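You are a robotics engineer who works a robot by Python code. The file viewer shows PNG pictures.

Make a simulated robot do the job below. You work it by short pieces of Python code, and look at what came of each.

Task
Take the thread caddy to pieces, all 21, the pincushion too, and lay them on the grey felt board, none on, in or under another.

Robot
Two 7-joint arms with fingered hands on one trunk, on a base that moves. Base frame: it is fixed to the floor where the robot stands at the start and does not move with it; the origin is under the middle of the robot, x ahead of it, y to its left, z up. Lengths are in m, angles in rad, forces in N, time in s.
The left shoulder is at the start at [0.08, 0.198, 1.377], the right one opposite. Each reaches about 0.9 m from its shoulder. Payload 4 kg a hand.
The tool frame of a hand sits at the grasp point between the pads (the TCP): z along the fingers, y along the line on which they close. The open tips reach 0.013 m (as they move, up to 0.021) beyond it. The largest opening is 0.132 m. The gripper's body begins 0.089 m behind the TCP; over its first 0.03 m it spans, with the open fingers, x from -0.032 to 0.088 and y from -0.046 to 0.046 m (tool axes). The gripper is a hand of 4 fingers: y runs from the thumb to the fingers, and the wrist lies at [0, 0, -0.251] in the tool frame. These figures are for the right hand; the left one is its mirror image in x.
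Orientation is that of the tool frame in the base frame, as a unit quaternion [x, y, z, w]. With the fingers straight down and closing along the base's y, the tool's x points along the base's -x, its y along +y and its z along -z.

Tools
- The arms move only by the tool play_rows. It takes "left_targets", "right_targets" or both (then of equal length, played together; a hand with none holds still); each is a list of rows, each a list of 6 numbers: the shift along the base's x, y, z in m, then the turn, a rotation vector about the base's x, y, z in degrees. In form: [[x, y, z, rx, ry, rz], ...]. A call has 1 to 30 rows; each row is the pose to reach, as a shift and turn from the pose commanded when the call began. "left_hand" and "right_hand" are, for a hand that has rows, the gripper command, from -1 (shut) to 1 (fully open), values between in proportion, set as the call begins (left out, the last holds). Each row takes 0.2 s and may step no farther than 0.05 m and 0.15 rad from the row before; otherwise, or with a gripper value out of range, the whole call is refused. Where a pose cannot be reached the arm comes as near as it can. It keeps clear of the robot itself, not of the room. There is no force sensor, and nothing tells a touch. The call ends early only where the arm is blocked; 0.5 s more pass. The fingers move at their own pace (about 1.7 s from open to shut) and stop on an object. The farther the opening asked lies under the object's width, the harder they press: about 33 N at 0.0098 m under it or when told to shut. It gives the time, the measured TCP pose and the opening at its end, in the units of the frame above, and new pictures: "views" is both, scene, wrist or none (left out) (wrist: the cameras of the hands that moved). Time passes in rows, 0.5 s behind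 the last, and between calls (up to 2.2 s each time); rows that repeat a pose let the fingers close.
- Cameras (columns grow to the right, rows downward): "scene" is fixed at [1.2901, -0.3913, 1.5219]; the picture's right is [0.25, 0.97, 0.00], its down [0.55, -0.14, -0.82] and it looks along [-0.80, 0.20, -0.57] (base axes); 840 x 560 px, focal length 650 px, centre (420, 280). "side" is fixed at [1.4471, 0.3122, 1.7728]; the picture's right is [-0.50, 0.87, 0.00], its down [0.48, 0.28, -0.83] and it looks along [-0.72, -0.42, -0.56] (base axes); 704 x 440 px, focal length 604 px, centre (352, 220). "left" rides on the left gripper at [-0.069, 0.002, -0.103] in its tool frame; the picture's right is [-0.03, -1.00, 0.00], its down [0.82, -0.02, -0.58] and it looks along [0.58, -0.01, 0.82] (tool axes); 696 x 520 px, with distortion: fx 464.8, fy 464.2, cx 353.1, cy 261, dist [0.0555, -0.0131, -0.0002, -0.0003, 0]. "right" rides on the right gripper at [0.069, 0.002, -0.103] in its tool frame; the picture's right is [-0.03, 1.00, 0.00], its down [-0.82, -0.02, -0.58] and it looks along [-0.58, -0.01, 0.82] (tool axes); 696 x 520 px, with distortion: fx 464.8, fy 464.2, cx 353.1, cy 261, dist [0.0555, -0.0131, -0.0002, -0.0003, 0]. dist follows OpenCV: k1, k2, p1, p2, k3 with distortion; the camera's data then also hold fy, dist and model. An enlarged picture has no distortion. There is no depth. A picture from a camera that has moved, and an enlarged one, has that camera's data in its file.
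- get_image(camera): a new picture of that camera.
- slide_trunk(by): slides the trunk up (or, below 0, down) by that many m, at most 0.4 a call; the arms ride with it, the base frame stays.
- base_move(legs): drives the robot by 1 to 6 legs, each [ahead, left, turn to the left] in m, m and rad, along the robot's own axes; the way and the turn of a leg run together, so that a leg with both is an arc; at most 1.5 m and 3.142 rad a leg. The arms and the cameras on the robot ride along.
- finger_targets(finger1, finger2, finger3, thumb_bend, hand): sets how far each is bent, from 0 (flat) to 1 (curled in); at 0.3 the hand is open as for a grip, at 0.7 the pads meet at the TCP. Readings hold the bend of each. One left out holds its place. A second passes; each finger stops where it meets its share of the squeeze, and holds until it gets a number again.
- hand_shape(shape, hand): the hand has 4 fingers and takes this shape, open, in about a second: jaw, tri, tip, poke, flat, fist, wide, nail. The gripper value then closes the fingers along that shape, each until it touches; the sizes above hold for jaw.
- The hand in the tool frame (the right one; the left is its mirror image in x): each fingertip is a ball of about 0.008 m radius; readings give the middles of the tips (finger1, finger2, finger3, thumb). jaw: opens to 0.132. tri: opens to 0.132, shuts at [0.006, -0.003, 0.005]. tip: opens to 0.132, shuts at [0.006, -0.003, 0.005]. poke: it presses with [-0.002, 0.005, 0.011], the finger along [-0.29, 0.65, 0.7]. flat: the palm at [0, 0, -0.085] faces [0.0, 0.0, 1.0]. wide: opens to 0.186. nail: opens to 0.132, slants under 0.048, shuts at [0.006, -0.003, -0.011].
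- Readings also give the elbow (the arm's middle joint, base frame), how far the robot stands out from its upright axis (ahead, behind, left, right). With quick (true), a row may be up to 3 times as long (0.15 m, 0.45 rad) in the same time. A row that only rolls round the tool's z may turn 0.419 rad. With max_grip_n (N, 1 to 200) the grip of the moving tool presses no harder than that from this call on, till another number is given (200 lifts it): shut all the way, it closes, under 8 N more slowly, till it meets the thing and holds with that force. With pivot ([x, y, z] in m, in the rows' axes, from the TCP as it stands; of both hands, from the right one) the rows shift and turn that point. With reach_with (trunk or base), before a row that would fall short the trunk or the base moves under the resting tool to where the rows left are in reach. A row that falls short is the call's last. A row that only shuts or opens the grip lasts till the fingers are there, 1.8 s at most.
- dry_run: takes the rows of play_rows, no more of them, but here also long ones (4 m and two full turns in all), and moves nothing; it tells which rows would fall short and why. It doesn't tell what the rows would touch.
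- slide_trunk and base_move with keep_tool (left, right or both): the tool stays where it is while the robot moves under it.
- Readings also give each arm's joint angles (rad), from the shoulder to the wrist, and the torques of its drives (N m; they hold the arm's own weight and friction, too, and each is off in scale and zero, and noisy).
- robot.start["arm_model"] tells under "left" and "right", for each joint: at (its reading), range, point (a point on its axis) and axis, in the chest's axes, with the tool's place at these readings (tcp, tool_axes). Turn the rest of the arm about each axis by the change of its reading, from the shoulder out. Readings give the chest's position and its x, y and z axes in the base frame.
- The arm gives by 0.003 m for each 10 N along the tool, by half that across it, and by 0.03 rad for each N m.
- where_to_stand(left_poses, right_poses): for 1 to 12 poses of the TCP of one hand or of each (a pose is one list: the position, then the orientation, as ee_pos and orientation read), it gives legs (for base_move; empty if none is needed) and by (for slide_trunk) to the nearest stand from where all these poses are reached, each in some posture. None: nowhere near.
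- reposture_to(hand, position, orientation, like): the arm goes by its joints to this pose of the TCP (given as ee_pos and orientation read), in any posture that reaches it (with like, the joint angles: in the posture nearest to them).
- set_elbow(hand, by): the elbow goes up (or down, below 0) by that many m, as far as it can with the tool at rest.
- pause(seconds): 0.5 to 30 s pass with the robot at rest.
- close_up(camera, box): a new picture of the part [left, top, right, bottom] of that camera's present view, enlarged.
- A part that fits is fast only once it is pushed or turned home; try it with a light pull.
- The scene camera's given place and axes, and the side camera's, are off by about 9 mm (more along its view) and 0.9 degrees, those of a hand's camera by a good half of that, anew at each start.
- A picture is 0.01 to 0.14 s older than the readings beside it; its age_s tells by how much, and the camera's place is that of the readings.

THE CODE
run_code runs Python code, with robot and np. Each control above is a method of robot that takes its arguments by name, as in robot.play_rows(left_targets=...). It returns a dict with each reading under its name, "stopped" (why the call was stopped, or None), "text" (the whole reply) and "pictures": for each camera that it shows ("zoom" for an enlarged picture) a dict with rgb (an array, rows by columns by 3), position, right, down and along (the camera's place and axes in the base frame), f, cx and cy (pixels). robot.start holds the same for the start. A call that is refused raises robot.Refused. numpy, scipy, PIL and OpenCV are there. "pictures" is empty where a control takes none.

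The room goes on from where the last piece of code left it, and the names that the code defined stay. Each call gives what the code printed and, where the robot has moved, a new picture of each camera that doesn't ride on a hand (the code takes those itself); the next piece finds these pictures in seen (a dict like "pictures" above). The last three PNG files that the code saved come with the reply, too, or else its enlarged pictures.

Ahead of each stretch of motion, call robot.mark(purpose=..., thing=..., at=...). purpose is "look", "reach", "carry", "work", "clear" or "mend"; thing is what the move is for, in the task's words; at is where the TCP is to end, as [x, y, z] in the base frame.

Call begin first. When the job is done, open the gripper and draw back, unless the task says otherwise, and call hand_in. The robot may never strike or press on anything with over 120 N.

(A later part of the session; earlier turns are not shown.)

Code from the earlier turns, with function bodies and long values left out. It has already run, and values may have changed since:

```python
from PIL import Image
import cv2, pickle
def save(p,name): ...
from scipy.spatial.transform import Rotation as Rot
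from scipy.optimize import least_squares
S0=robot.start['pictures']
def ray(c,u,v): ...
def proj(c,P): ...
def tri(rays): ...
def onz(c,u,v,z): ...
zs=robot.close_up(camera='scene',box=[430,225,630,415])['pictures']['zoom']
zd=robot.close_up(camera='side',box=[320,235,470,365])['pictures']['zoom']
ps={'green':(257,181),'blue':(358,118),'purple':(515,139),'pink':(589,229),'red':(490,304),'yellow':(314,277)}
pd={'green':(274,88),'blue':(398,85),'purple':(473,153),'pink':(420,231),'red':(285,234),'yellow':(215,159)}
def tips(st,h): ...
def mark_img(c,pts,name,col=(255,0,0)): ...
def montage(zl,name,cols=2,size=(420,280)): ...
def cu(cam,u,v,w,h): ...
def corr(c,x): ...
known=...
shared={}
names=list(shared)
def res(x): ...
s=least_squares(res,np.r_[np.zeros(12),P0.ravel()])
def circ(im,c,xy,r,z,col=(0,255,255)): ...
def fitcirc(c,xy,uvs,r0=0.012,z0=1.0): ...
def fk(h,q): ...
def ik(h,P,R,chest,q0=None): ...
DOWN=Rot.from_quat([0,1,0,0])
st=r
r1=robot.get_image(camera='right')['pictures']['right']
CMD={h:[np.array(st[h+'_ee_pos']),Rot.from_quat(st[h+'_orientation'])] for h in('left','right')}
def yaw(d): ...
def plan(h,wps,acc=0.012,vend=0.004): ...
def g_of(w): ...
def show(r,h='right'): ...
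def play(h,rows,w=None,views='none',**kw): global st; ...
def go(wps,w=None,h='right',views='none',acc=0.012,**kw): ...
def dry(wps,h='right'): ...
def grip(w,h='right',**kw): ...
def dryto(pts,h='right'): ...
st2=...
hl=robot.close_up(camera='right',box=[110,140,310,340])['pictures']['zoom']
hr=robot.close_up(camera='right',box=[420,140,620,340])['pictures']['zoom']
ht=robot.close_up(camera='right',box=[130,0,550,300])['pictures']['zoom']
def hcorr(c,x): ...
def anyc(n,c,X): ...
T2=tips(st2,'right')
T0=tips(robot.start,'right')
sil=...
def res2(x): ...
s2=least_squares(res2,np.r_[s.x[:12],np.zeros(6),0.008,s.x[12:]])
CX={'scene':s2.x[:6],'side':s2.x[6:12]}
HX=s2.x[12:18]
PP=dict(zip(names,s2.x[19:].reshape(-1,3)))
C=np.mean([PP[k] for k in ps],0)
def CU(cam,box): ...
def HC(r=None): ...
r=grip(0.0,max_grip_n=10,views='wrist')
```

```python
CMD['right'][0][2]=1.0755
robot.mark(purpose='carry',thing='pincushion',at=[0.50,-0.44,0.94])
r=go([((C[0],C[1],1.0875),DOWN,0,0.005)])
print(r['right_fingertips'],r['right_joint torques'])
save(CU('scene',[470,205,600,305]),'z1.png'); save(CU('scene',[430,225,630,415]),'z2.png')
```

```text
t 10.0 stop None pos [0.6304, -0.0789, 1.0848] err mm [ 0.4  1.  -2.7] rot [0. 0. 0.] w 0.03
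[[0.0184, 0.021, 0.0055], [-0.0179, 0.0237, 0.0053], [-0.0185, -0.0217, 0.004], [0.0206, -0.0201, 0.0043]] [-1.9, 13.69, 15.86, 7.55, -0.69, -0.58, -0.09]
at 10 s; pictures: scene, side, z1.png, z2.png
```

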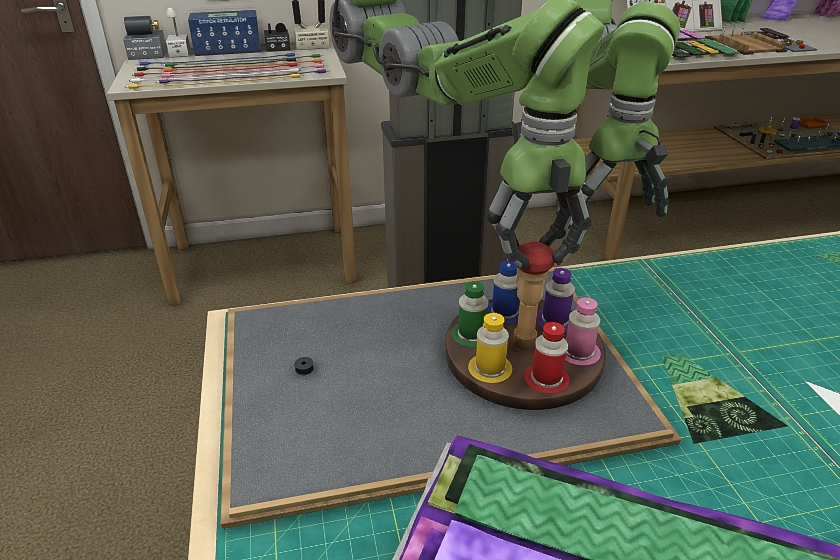

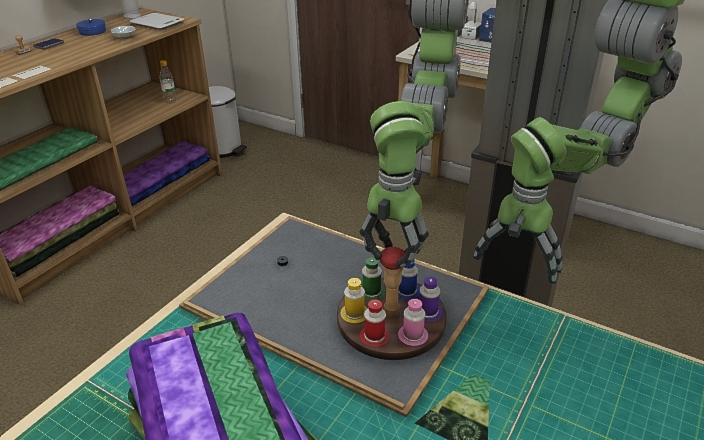

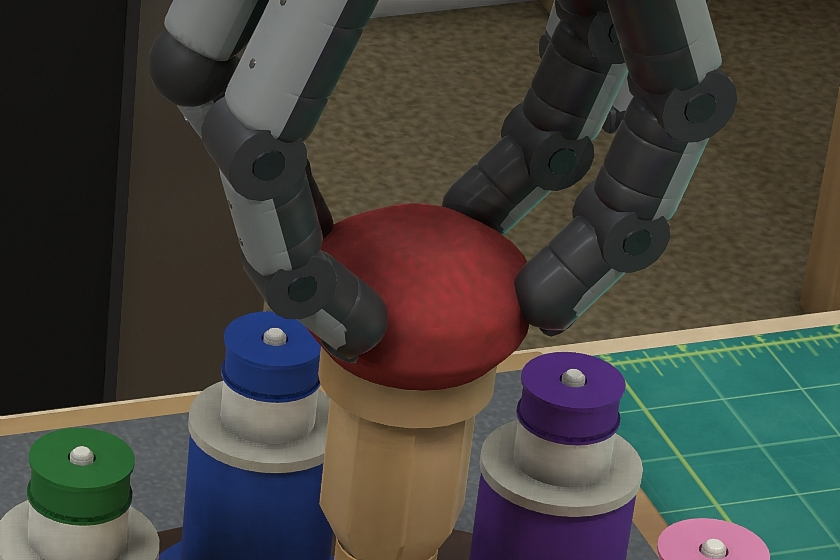

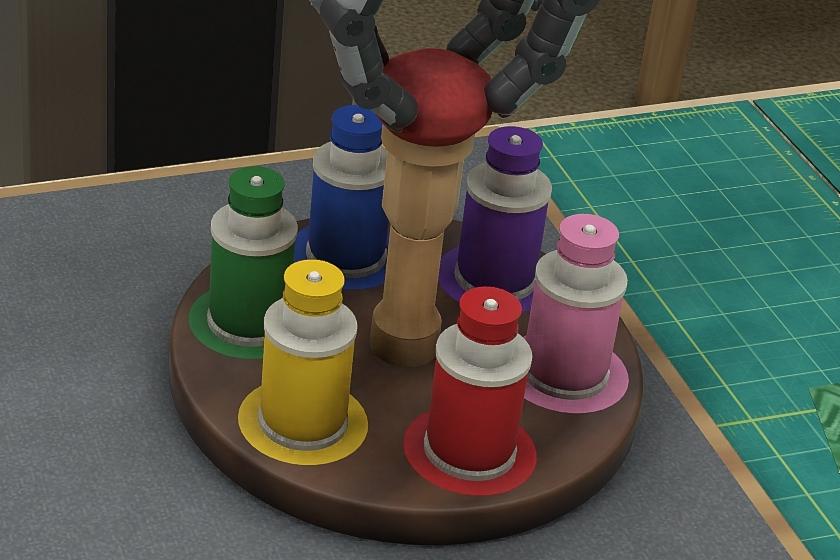

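```python
zn=robot.close_up(camera='scene',box=[430,225,630,415])['pictures']['zoom']
d=np.abs(cv2.GaussianBlur(zn['rgb'].astype(float),(0,0),1.2)-cv2.GaussianBlur(zs['rgb'].astype(float),(0,0),1.2))
Image.fromarray(np.clip(d*6,0,255).astype('uint8')).save('z1.png')
a=CU('scene',[500,268,560,318]); 
im=(255*(a['rgb']/255.)**0.7).astype('uint8'); Image.fromarray(im).save('z2.png')
b=CU('side',[368,262,418,320]); im=(255*(b['rgb']/255.)**0.7).astype('uint8'); Image.fromarray(im).save('z3.png')
```

```text
at 10 s; pictures: z1.png, z2.png, z3.png
```

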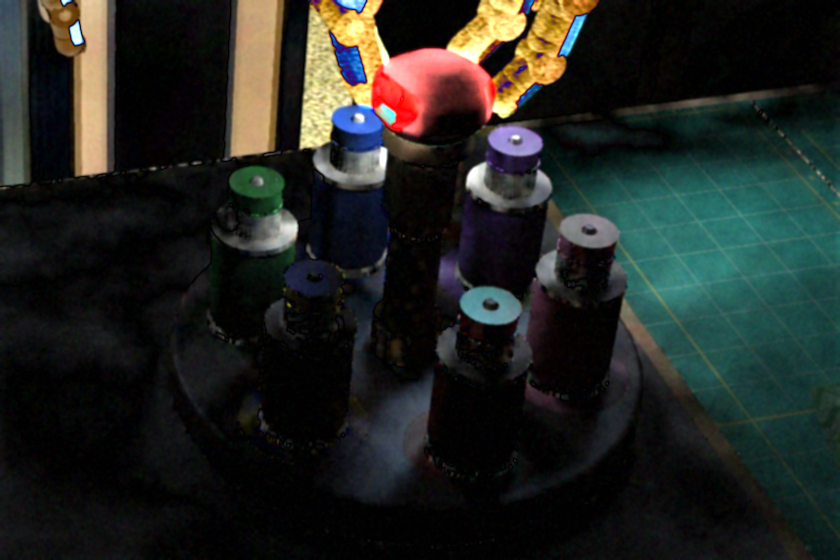

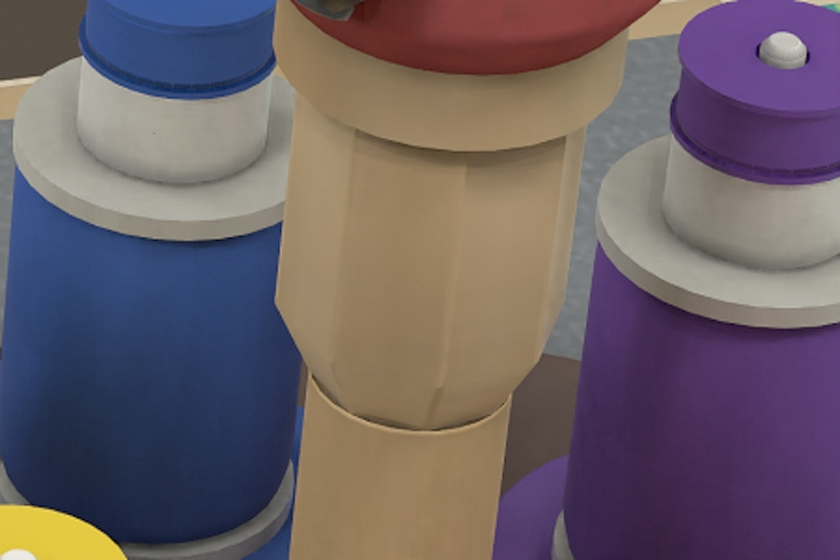

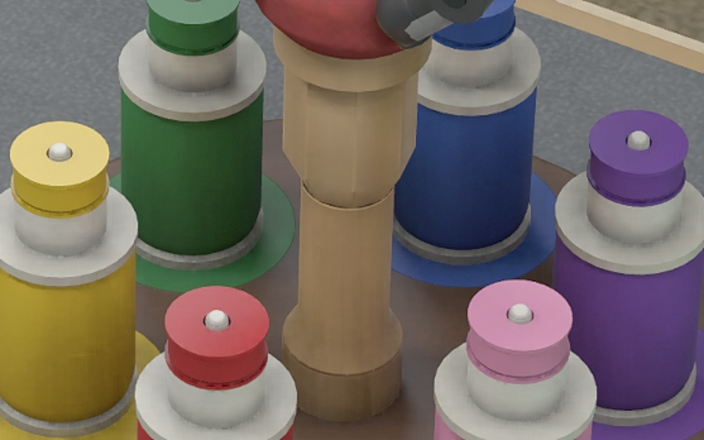

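```python
robot.mark(purpose='mend',thing='pincushion',at=[C[0],C[1],1.0605])
r=grip(0.058)
r=go([((C[0],C[1],1.0605),DOWN,0,0.015)])
r=grip(0.0,max_grip_n=22,views='wrist')
print(r['right_fingertips'],r['right_joint torques'])
save(HC(r),'r.png'); zg=CU('scene',[470,205,600,305]); save(zg,'z1.png')
```

```text
t 11.4 stop None pos [0.6316, -0.0799, 1.087] err mm [ 1.6  0.  -0.5] rot [ 0.    -0.002  0.   ] w 0.0576
t 12.4 stop None pos [0.631, -0.0799, 1.0589] err mm [ 1.   0.  -1.6] rot [0. 0. 0.] w 0.0575
t 15.0 stop None pos [0.631, -0.0801, 1.0583] err mm [ 1.  -0.2 -2.2] rot [ 0.008 -0.002  0.004] w 0.0191
[[0.0181, 0.0171, 0.0048], [-0.0176, 0.017, 0.0041], [-0.0174, -0.0143, 0.0043], [0.019, -0.0146, 0.0036]] [-3.71, 12.43, 16.51, 7.87, 0.0, 0.36, 0.01]
at 15 s; pictures: scene, side, r.png, z1.png
```

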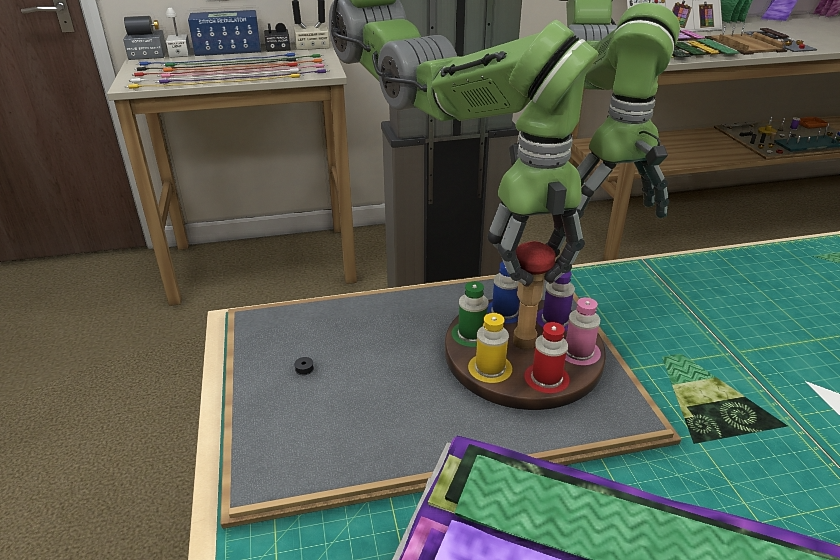

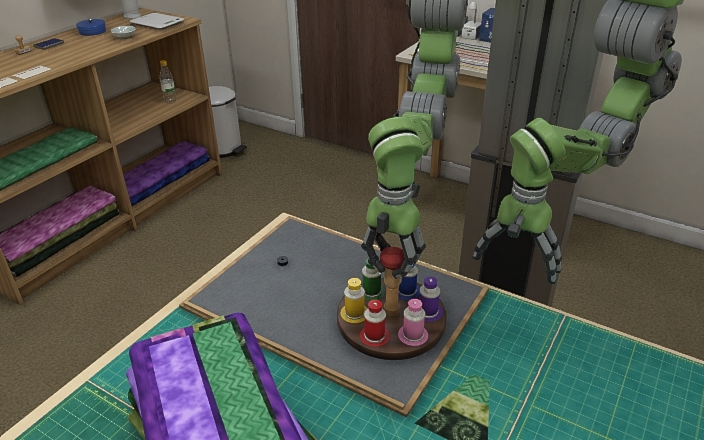

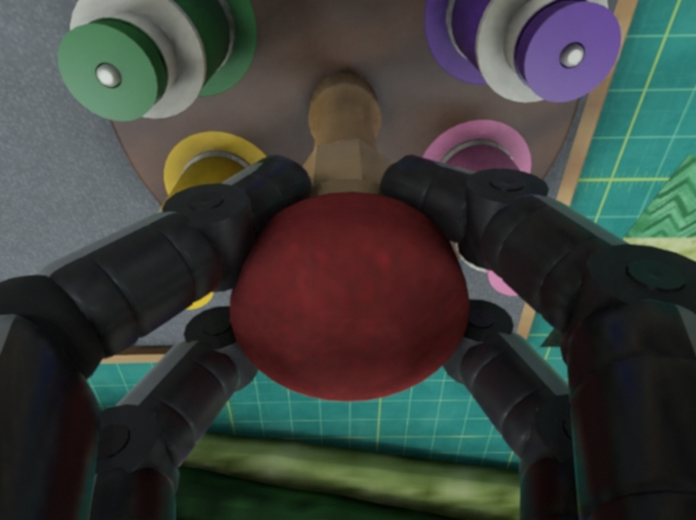

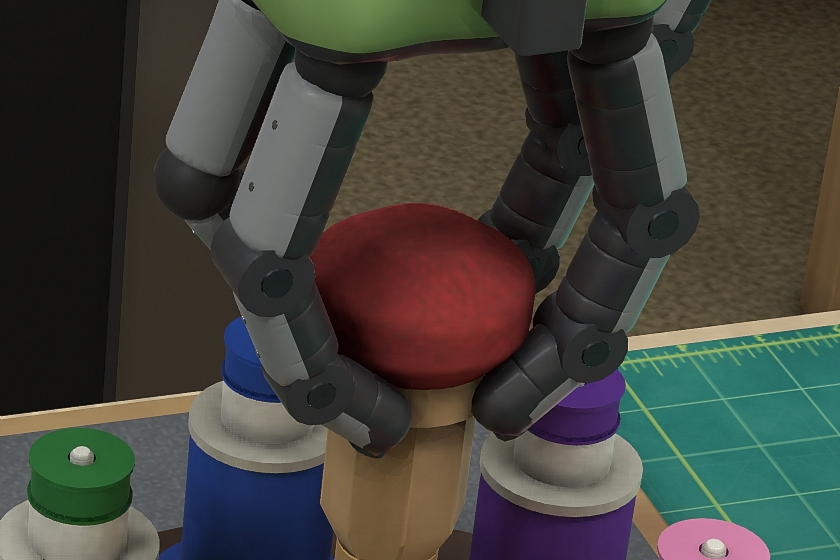

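```python
robot.mark(purpose='work',thing='pincushion',at=[C[0],C[1],1.0655])
r=go([((C[0],C[1],1.0655),DOWN,0,0.002)])
print(r['right_fingertips'],r['right_joint torques'])
zg2=CU('scene',[470,205,600,305]); mark_img(zg2,tips(st,'right'),'z1.png',(0,255,255))
def shift(a,b,box):
    l,t,rr,bb=box
    A=cv2.cvtColor(a['rgb'],cv2.COLOR_RGB2GRAY)[t:bb,l:rr].astype(np.float32);B=cv2.cvtColor(b['rgb'],cv2.COLOR_RGB2GRAY)[t:bb,l:rr].astype(np.float32)
    W=np.eye(2,3,dtype=np.float32)
    try: cv2.findTransformECC(A,B,W,cv2.MOTION_TRANSLATION,(3,100,1e-5),None,5)
    except Exception as e: return None
    return W[:,2].round(2)
print('green',shift(zg,zg2,(20,420,140,520)),'cushion',shift(zg,zg2,(350,170,480,260)),'handle',shift(zg,zg2,(320,470,480,560)))
```

```text
t 16.1 stop None pos [0.6299, -0.0775, 1.0659] err mm [-0.1  2.4  0.4] rot [ 0.    -0.002  0.   ] w 0.0181
[[0.0181, 0.0171, 0.0048], [-0.0176, 0.017, 0.0041], [-0.018, -0.0151, 0.003], [0.02, -0.0124, 0.0044]] [-3.24, 10.75, 13.44, 6.5, -0.05, 0.0, -0.09]
green [ 2.14 -4.49] cushion None handle [-0.03 -2.81]
at 16 s; pictures: scene, side, z1.png
```

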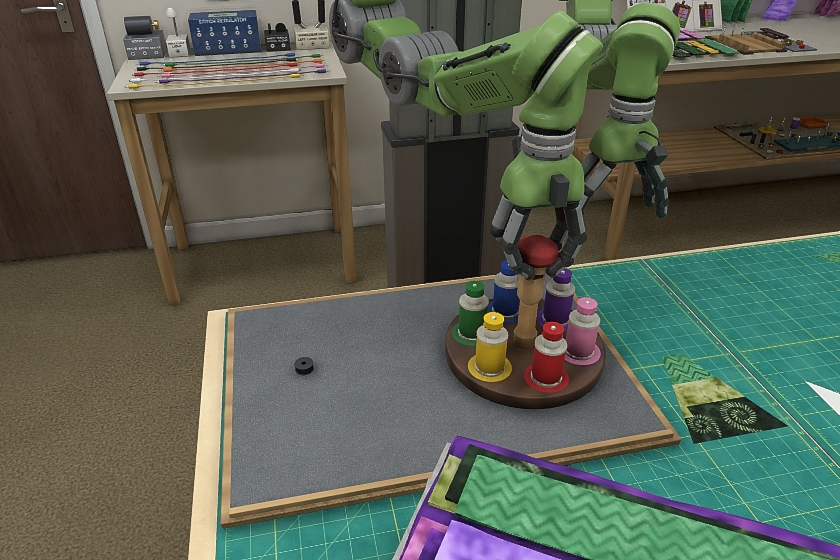

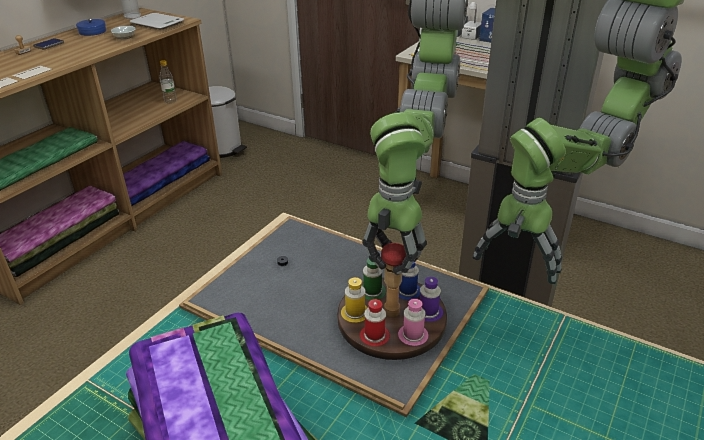

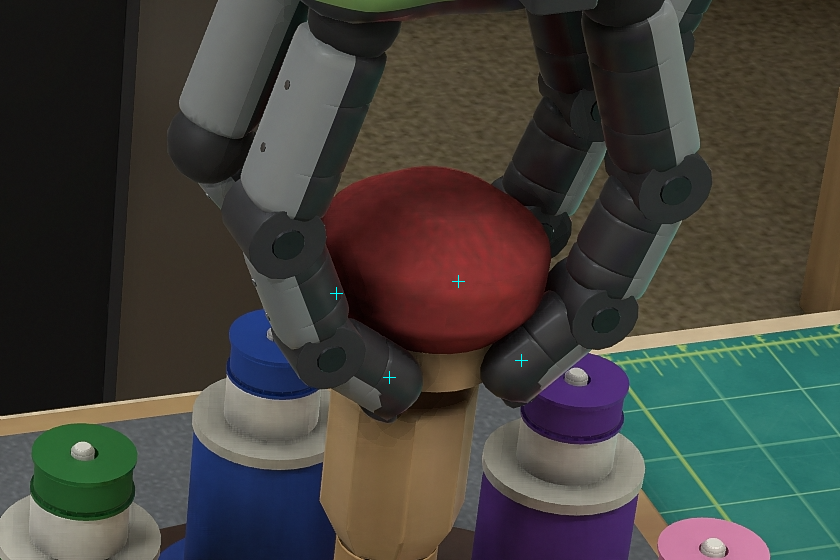

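```python
robot.mark(purpose='carry',thing='pincushion',at=[0.50,-0.43,0.95])
r=go([((C[0],C[1]-0.001,1.103),DOWN,0,0.01)])
print(r['right_fingertips'],r['right_joint torques'])
za=CU('scene',[485,185,595,315]); save(za,'z1.png')
zb=CU('side',[355,205,435,295]); save(zb,'z2.png')
save(HC(),'r.png')
```

```text
t 18.4 stop None pos [0.6306, -0.0821, 1.1021] err mm [ 0.6 -1.2 -0.9] rot [ 0.    -0.002  0.   ] w 0.0181
[[0.0181, 0.0171, 0.0048], [-0.0176, 0.017, 0.0041], [-0.018, -0.0151, 0.003], [0.02, -0.0124, 0.0044]] [-3.14, 11.04, 13.61, 6.6, -0.14, 0.05, -0.12]
at 18 s; pictures: scene, side, z1.png, z2.png, r.png
```

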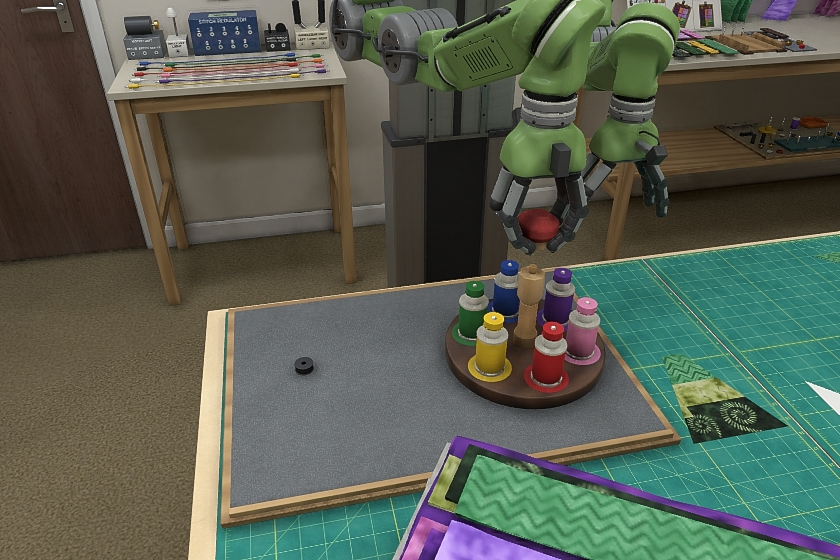

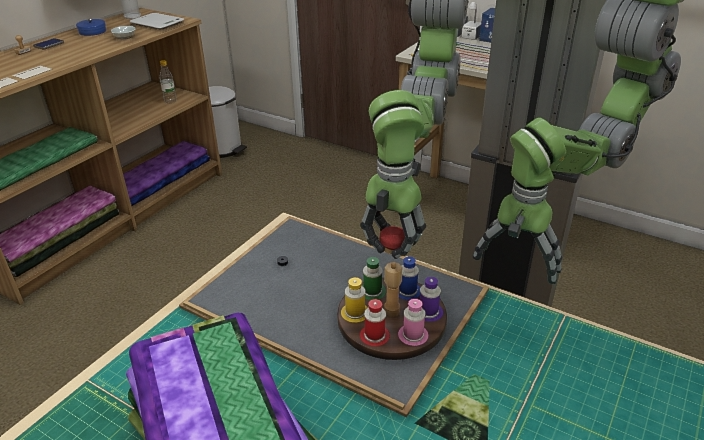

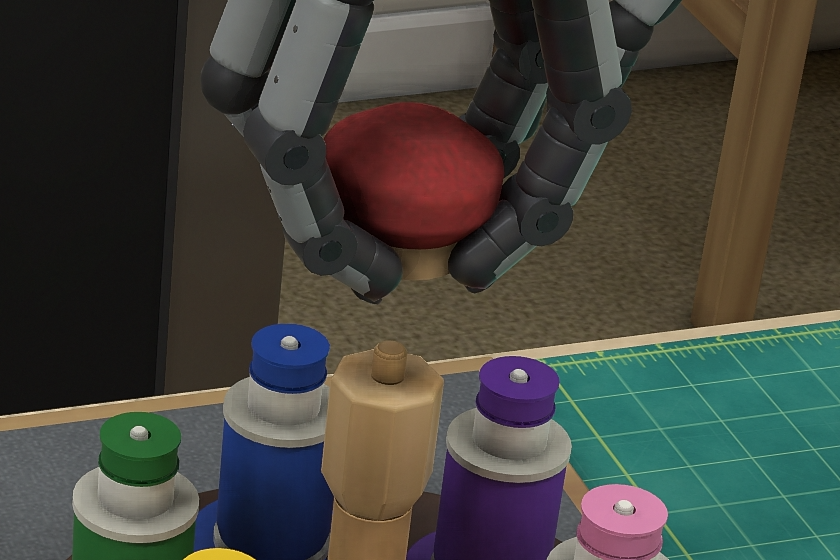

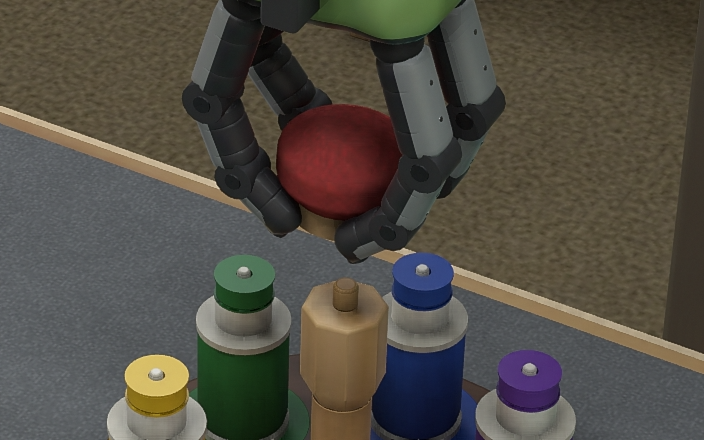

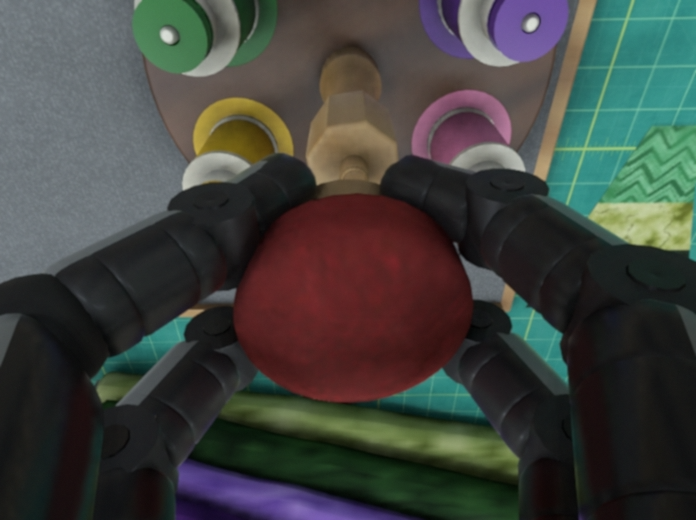

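```python
def ball_outline(im,c,P,r=0.008,col=(0,255,255)):
    d=P-c['position'];d/=np.linalg.norm(d);a=np.cross(d,[0,0,1.]);a/=np.linalg.norm(a);b=np.cross(d,a)
    for t in np.linspace(0,2*np.pi,40):
        u,v=proj(c,P+r*(a*np.cos(t)+b*np.sin(t))); cv2.circle(im,(int(round(u)),int(round(v))),1,col,-1)
def balls(c,name,h='right',gam=0.6,s=None):
    im=(255*(c['rgb']/255.)**gam).astype('uint8').copy()
    for P in tips(s or st,h): ball_outline(im,c,P)
    Image.fromarray(im).save(name)
st3=st
e1=CU('scene',[510,225,570,265]); balls(e1,'z1.png')
e2=CU('side',[370,232,418,262]); balls(e2,'z2.png')
```

```text
at 18 s; pictures: z1.png, z2.png
```

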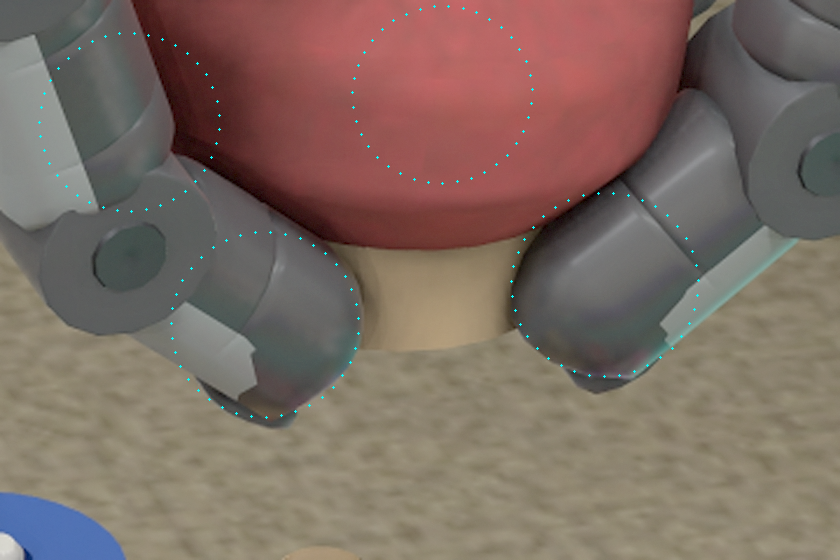

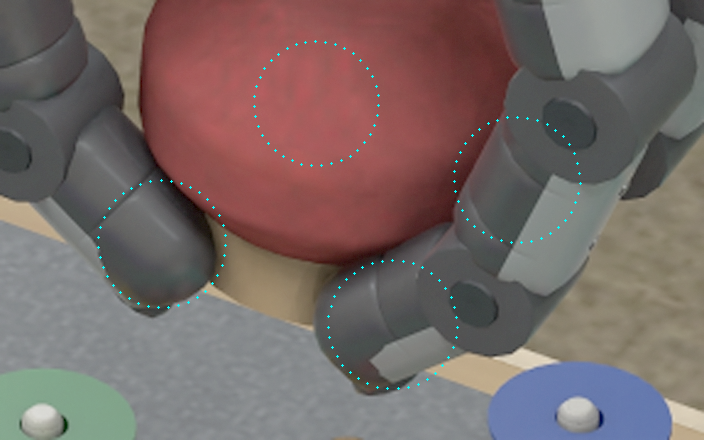

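```python
FELT=0.912
pc=np.array([0.725,-0.43])
wp=[((0.68,-0.26,1.085),DOWN,0.07,0.04),((pc[0],pc[1],0.99),DOWN,0.04,0.04),((pc[0],pc[1],0.9275),DOWN,0,0.015)]
rows=plan('right',wp); t=robot.dry_run(right_targets=rows.tolist())['text']; print(len(rows),t)
if 'every row' in t:
    robot.mark(purpose='carry',thing='pincushion',at=[pc[0],pc[1],0.9275])
    r=go(wp,views='wrist'); save(HC(r),'r.png')
    u,v=proj(corr(S0['scene'],CX['scene']),[pc[0],pc[1],0.93]); balls(CU('scene',[u-45,v-35,u+45,v+25]),'z1.png')
    print(r['right_joint angles'],r['chest position'])
```

```text
15 every row is in reach
right fingertips at the last pose, as now bent (base frame): [[0.707, -0.413, 0.923], [0.743, -0.413, 0.923], [0.743, -0.444, 0.924], [0.705, -0.443, 0.923]]
t 21.9 stop None pos [0.7271, -0.4313, 0.9261] err mm [ 2.1 -1.3 -1.4] rot [0.002 0.    0.   ] w 0.0177
[0.41, 0.848, 0.223, 0.328, 2.637, 1.676, 0.653] [0.1109, 0.0001, 1.4275]
at 22 s; pictures: scene, side, r.png, z1.png
```

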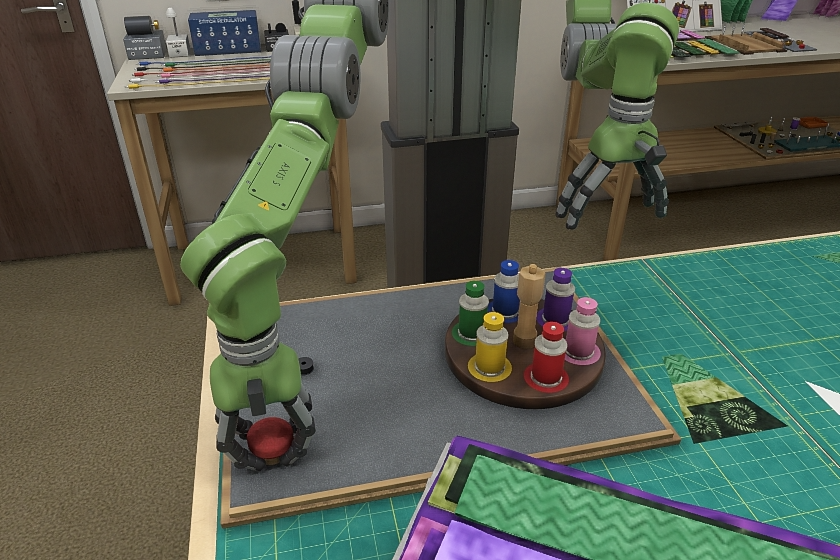

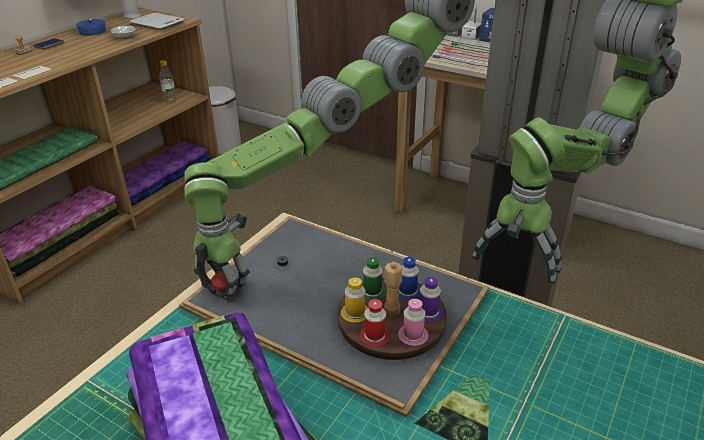

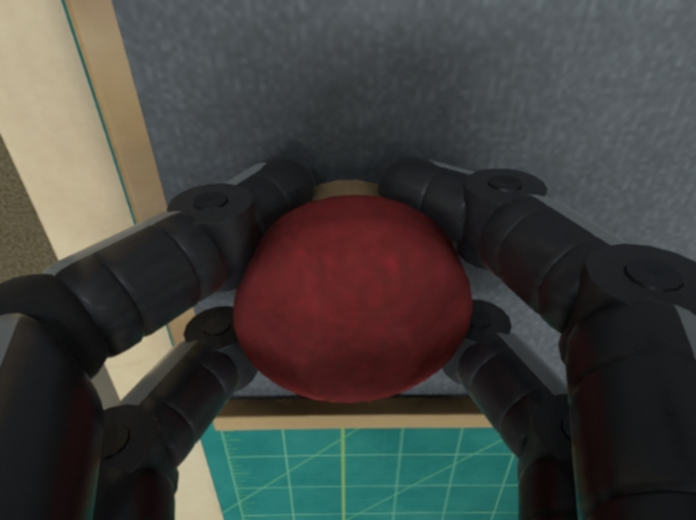

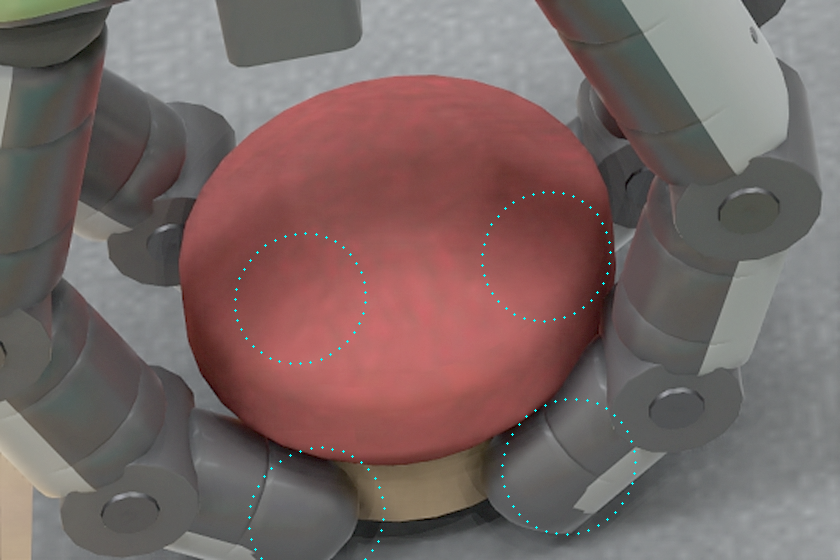

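```python
st4=st; u,v=proj(corr(S0['scene'],CX['scene']),[pc[0],pc[1],0.92])
raw=lambda cam,box: robot.close_up(camera=cam,box=box)['pictures']['zoom']
e3=raw('scene',[u-30,v-10,u+30,v+30]); balls(corr(e3,CX['scene']),'z1.png')
u,v=proj(corr(S0['side'],CX['side']),[pc[0],pc[1],0.92])
e4=raw('side',[u-24,v-15,u+24,v+15]); balls(corr(e4,CX['side']),'z2.png')
robot.mark(purpose='clear',thing='pincushion',at=[pc[0],pc[1],0.9275])
r=grip(0.06,views='wrist'); save(HC(r),'r.png')
```

```text
t 23.8 stop None pos [0.7282, -0.43, 0.9266] err mm [ 3.2  0.  -0.9] rot [ 0.002 -0.002  0.   ] w 0.0603
at 24 s; pictures: scene, side, z1.png, z2.png, r.png
```

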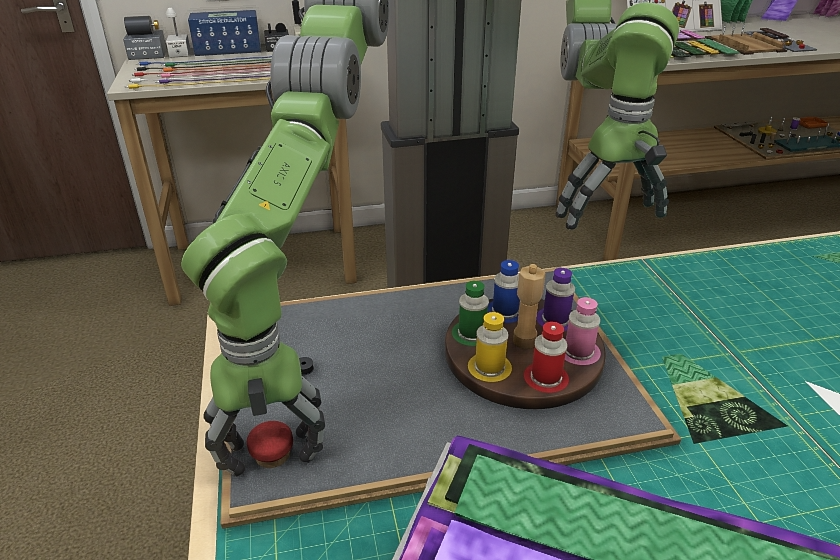

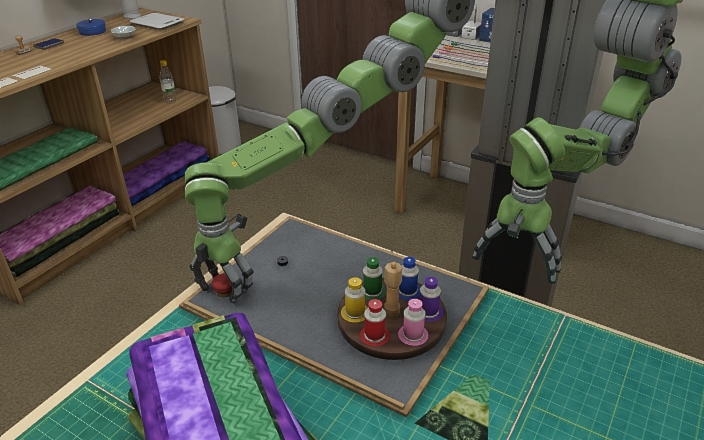

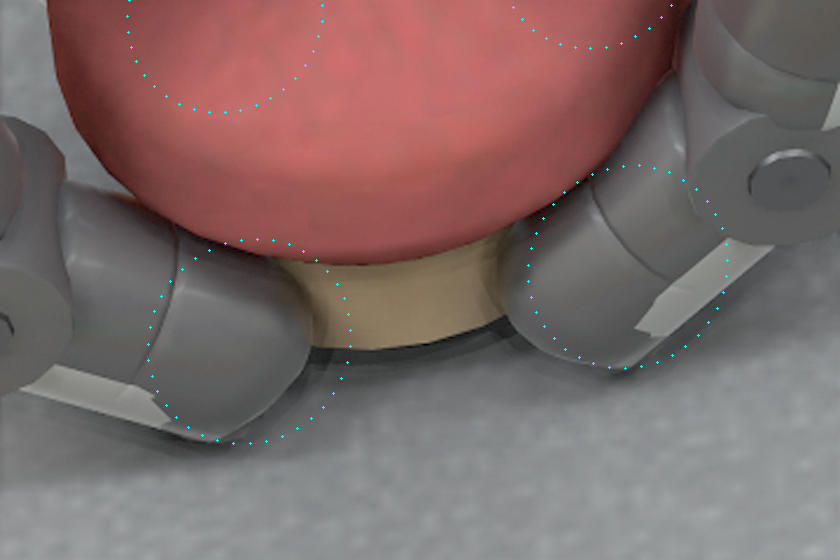

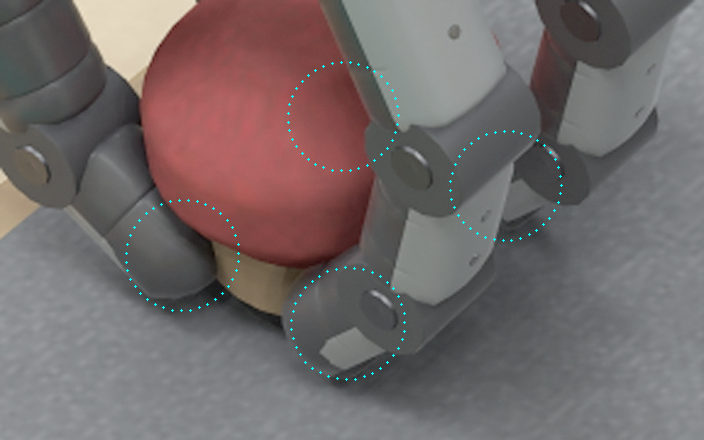

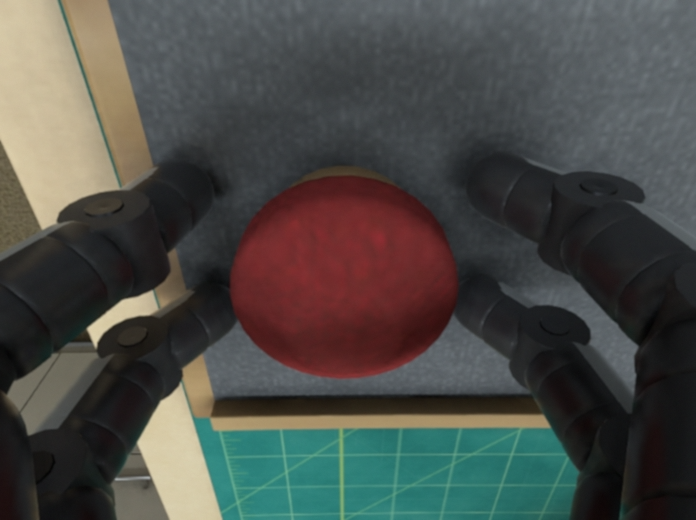

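```python
zs2=raw('scene',[490,250,574,306]); save(zs2,'z1.png')
zd2=raw('side',[360,250,424,290]); save(zd2,'z2.png')
zs3=raw('scene',[430,225,630,415]); zd3=raw('side',[320,235,470,365])
cur={}
for k in ps:
    u,v=ps[k]; a=shift(zs,zs3,(u-22,v-14,u+22,v+14))
    u2,v2=pd[k]; b=shift(zd,zd3,(u2-12,v2-10,u2+16,v2+10))
    if a is None or b is None: print(k,a,b); continue
    P,e=tri([ray(corr(zs3,CX['scene']),u+a[0],v+a[1]),ray(corr(zd3,CX['side']),u2+b[0],v2+b[1])]); cur[k]=P
    print(k,a,b,P.round(4),((P-PP[k])*1000).round(1))
```

```text
green [ 0.65 -2.41] [ 2.47 -0.77] [ 0.5929 -0.1434  1.0148] [-1.2  0.9  0.3]
blue [ 1.69 -1.37] [ 2.37 -0.13] [ 0.5551 -0.0797  1.0146] [-0.8  1.2  0.1]
purple [ 1.23 -0.26] [1.36 0.67] [ 0.592  -0.0157  1.0145] [-0.2  0.8 -0.1]
pink [-0.26 -0.37] None
red [-2.08 -1.25] [ 0.39 -1.24] [ 0.7027 -0.0793  1.0141] [-1.1 -0.4 -0.3]
yellow [-0.7  -2.32] [ 1.75 -1.11] [ 0.6662 -0.143   1.0142] [-1.7  0.3 -0.2]
at 24 s; pictures: z1.png, z2.png
```

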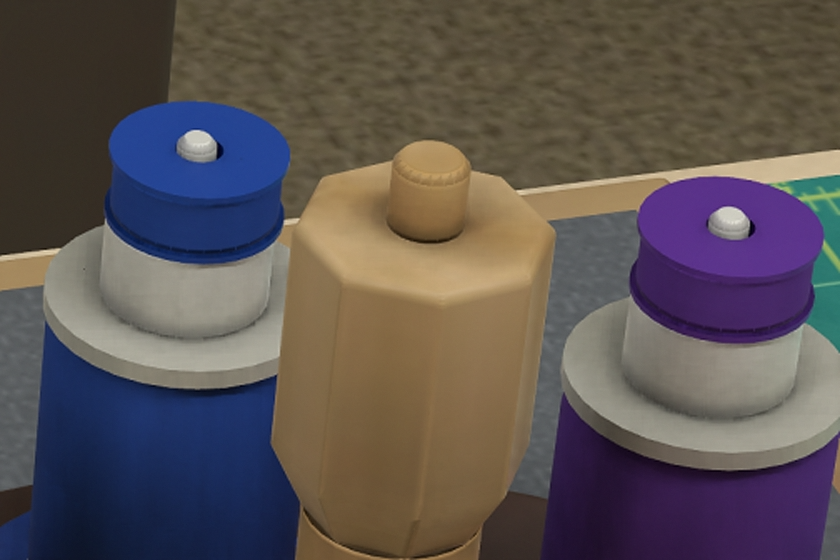

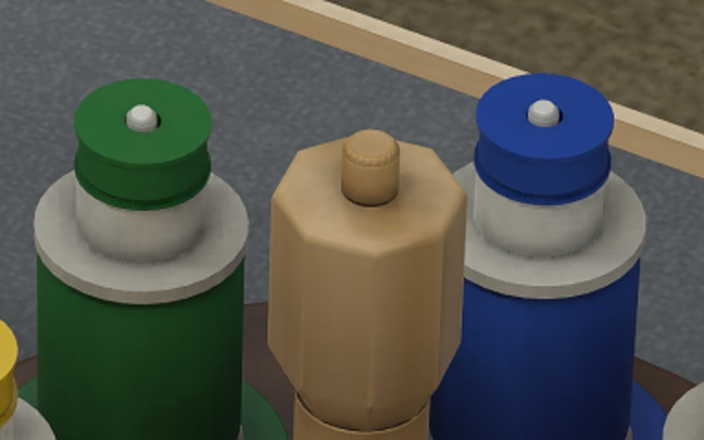

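```python
c1=corr(zs2,CX['scene']); c2=corr(zd2,CX['side'])
top,e=tri([ray(c1,431,157),ray(c2,371,146)]); print('stud top',top,e)
for z in (1.046,1.048,1.05):
    V=np.array([onz(c1,u,v,z) for u,v in [(296,227),(342,285),(440,305),(529,284),(555,232),(502,178),(323,178)]])
    d=V[:,:2]-top[:2]; print(z,np.linalg.norm(d,axis=1).round(4),(np.degrees(np.arctan2(d[:,1],d[:,0]))%45).round(1))
C=np.array([top[0],top[1],1.0144])
```

```text
stud top [ 0.62917477 -0.07934562  1.05843535] [np.float64(0.00032443343563468187), np.float64(0.0003244334356349656)]
1.046 [0.0162 0.0155 0.0148 0.0158 0.0175 0.0193 0.0184] [19.1 26.6 31.  35.9 36.9 35.3 21.9]
1.048 [0.0164 0.018  0.0177 0.0173 0.0167 0.0166 0.0164] [29.8 32.5 28.9 26.9 26.8 30.2 29.9]
1.05 [0.0172 0.0206 0.0207 0.0193 0.0165 0.014  0.0148] [40.  37.  27.4 19.6 16.1 23.2 39.8]
at 24 s; pictures: none, as the robot has not moved
```

```python
Rp=yaw(7)
wp=[((pc[0],pc[1],1.01),DOWN,0.03,0.025),((0.65,-0.17,1.085),Rp,0.06,0.04),((C[0],C[1],1.09),Rp,0.02,0.03),((C[0],C[1],1.035),Rp,0,0.015)]
rows=plan('right',wp); t=robot.dry_run(right_targets=rows.tolist())['text']; print(len(rows),t); print((rows[:,:3]+CMD['right'][0]).round(3))
if 'every row' in t:
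    robot.mark(purpose='reach',thing='post of the caddy',at=[C[0],C[1],1.035])
    r=go(wp,views='wrist'); save(HC(r),'r.png')
    balls(CU('scene',[475,230,595,310]),'z1.png')
```

```text
18 every row is in reach
right fingertips at the last pose, as now bent (base frame): [[0.607, -0.043, 1.029], [0.643, -0.039, 1.029], [0.652, -0.114, 1.029], [0.616, -0.119, 1.029]]
[[ 0.725 -0.43   0.937]
 [ 0.725 -0.43   0.957]
 [ 0.725 -0.43   0.981]
 [ 0.722 -0.421  1.007]
 [ 0.713 -0.39   1.022]
 [ 0.703 -0.354  1.032]
 [ 0.693 -0.318  1.042]
 [ 0.682 -0.283  1.053]
 [ 0.672 -0.247  1.063]
 [ 0.662 -0.212  1.073]
 [ 0.653 -0.178  1.081]
 [ 0.645 -0.147  1.086]
 [ 0.638 -0.118  1.088]
 [ 0.632 -0.09   1.088]
 [ 0.629 -0.079  1.073]
 [ 0.629 -0.079  1.059]
 [ 0.629 -0.079  1.044]
 [ 0.629 -0.079  1.035]]
t 28.5 stop None pos [0.6266, -0.079, 1.0338] err mm [-2.6  0.3 -1.2] rot [-0.002 -0.004 -0.   ] w 0.0603
at 29 s; pictures: scene, side, r.png, z1.png
```

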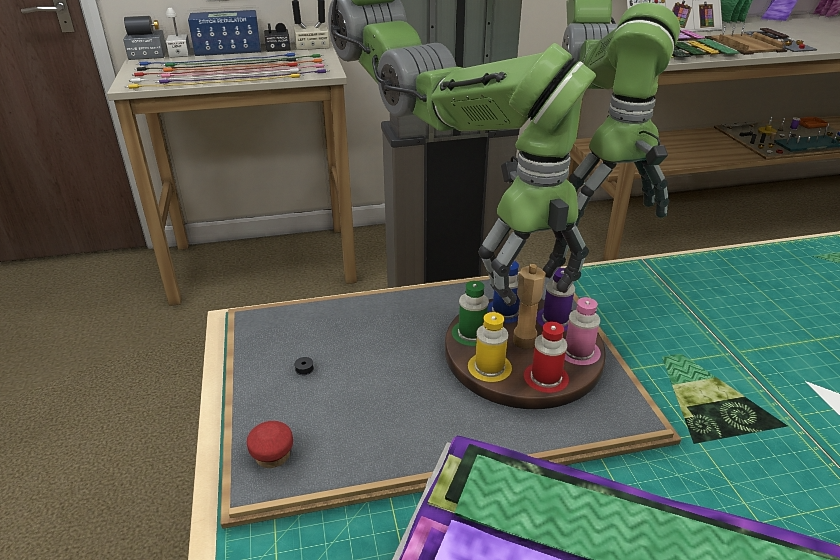

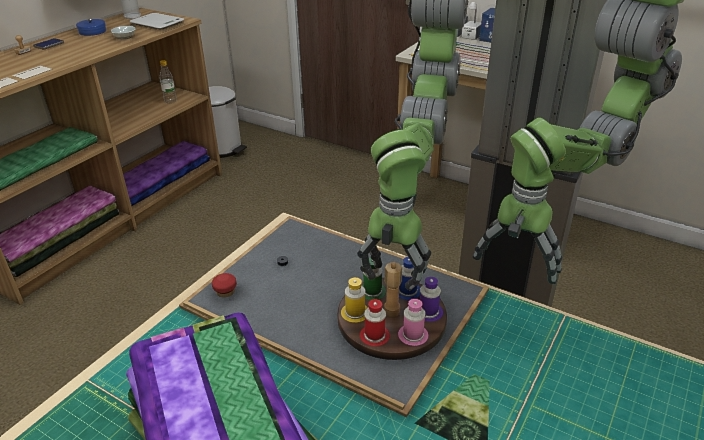

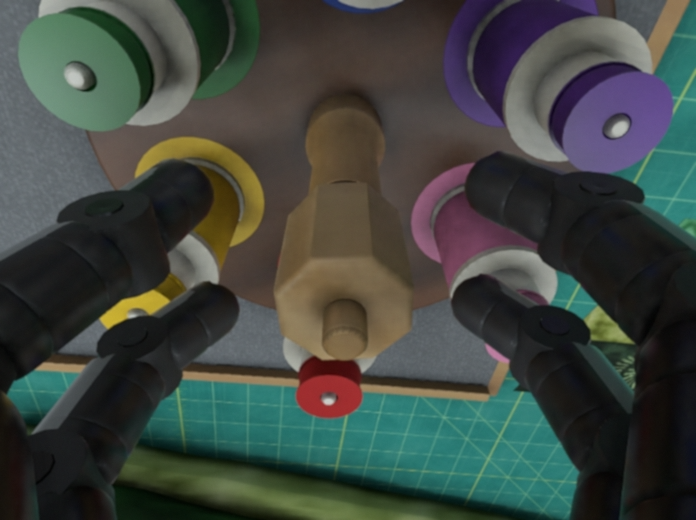

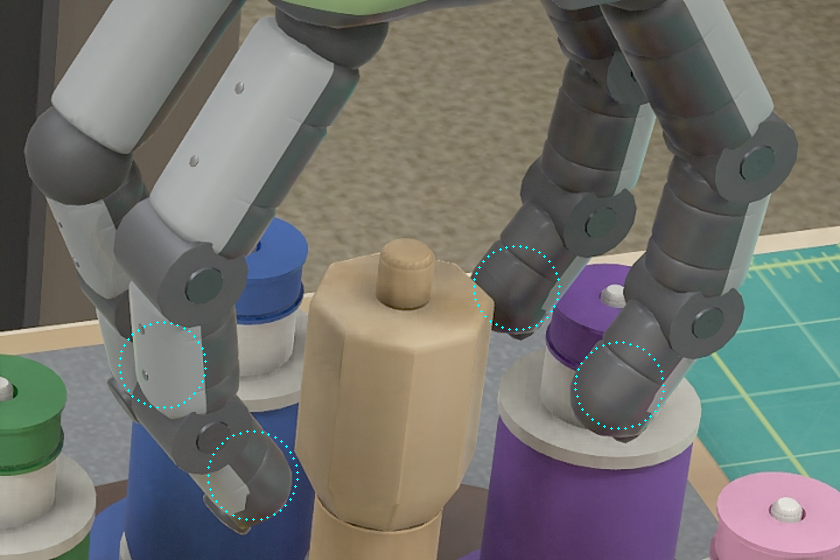

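```python
g=robot.get_image(camera='right'); print(g.keys(), g['text'])
# nominal camera pose in the tool frame, from earlier paired readings
def camtool(s,p):
    R=Rot.from_quat(s['right_orientation']); M=np.array([p['right'],p['down'],p['along']]).T
    return R.inv().apply(p['position']-np.array(s['right_ee_pos'])), R.inv()*Rot.from_matrix(M)
for s_ in (robot.start,st2,st): print(camtool(s_,s_['pictures']['right'])[0].round(4),camtool(s_,s_['pictures']['right'])[1].as_rotvec().round(4))
CT=np.mean([camtool(s_,s_['pictures']['right'])[0] for s_ in (robot.start,st2,st)],0); CR=Rot.concatenate([camtool(s_,s_['pictures']['right'])[1] for s_ in (robot.start,st2,st)]).mean()
def pose_now(p=None):
    p=p or robot.get_image(camera='right')['pictures']['right']
    R=Rot.from_matrix(np.array([p['right'],p['down'],p['along']]).T)*CR.inv()
    return p['position']-R.apply(CT),R
P,R=pose_now(g['pictures']['right']); print(P.round(4),(R*Rp.inv()).as_rotvec().round(4))
h=hcorr(g['pictures']['right'],HX); im=h['rgb'].copy()
circ(im,h,C,0.0172,1.0478); circ(im,h,C,0.005,1.057); circ(im,h,C,0.0157,0.934)
for k in cur: circ(im,h,cur[k],0.0127,1.014)
Image.fromarray(im).save('r.png')
```

```text
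dict_keys(['stopped', 'text', 'taken', 'pictures']) taken
[ 0.0663  0.0013 -0.1042] [-0.4765 -0.4872  1.5421]
[ 0.069   0.0003 -0.103 ] [-0.4786 -0.49    1.5396]
[ 0.069   0.0017 -0.1019] [-0.4788 -0.4917  1.539 ]
[ 0.6259 -0.0785  1.0328] [-0.0025 -0.0062  0.0005]
at 29 s; pictures: r.png
```

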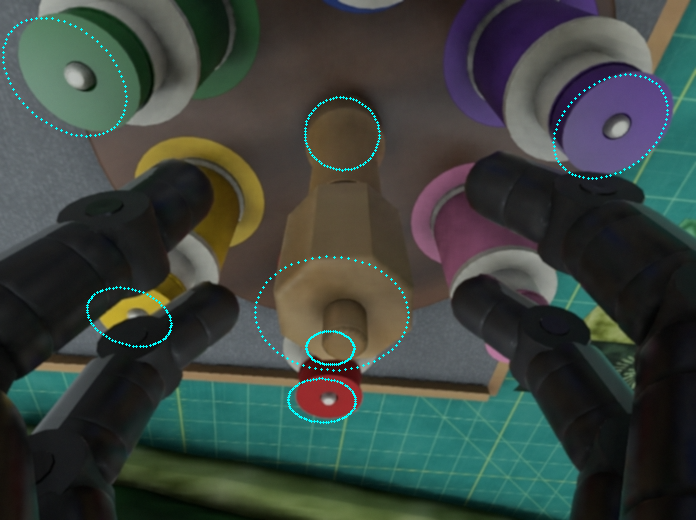

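```python
st5=st; h5=g['pictures']['right']
k1=raw('right',[120,140,300,340]); k2=raw('right',[400,135,580,335]); k3=raw('right',[0,0,696,440])
def gam(c,g=0.55): return (255*(c['rgb']/255.)**g).astype('uint8').copy()
for c,n in((k1,'z1.png'),(k2,'z2.png')):
    im=gam(c); Image.fromarray(im).save(n)
save(k3,'z3.png')
print(st['right_fingertips'])
```

```text
[[0.0172, 0.0374, 0.0044], [-0.0179, 0.0386, 0.0051], [-0.0183, -0.0384, 0.0052], [0.0187, -0.0377, 0.0045]]
at 29 s; pictures: z1.png, z2.png, z3.png
```

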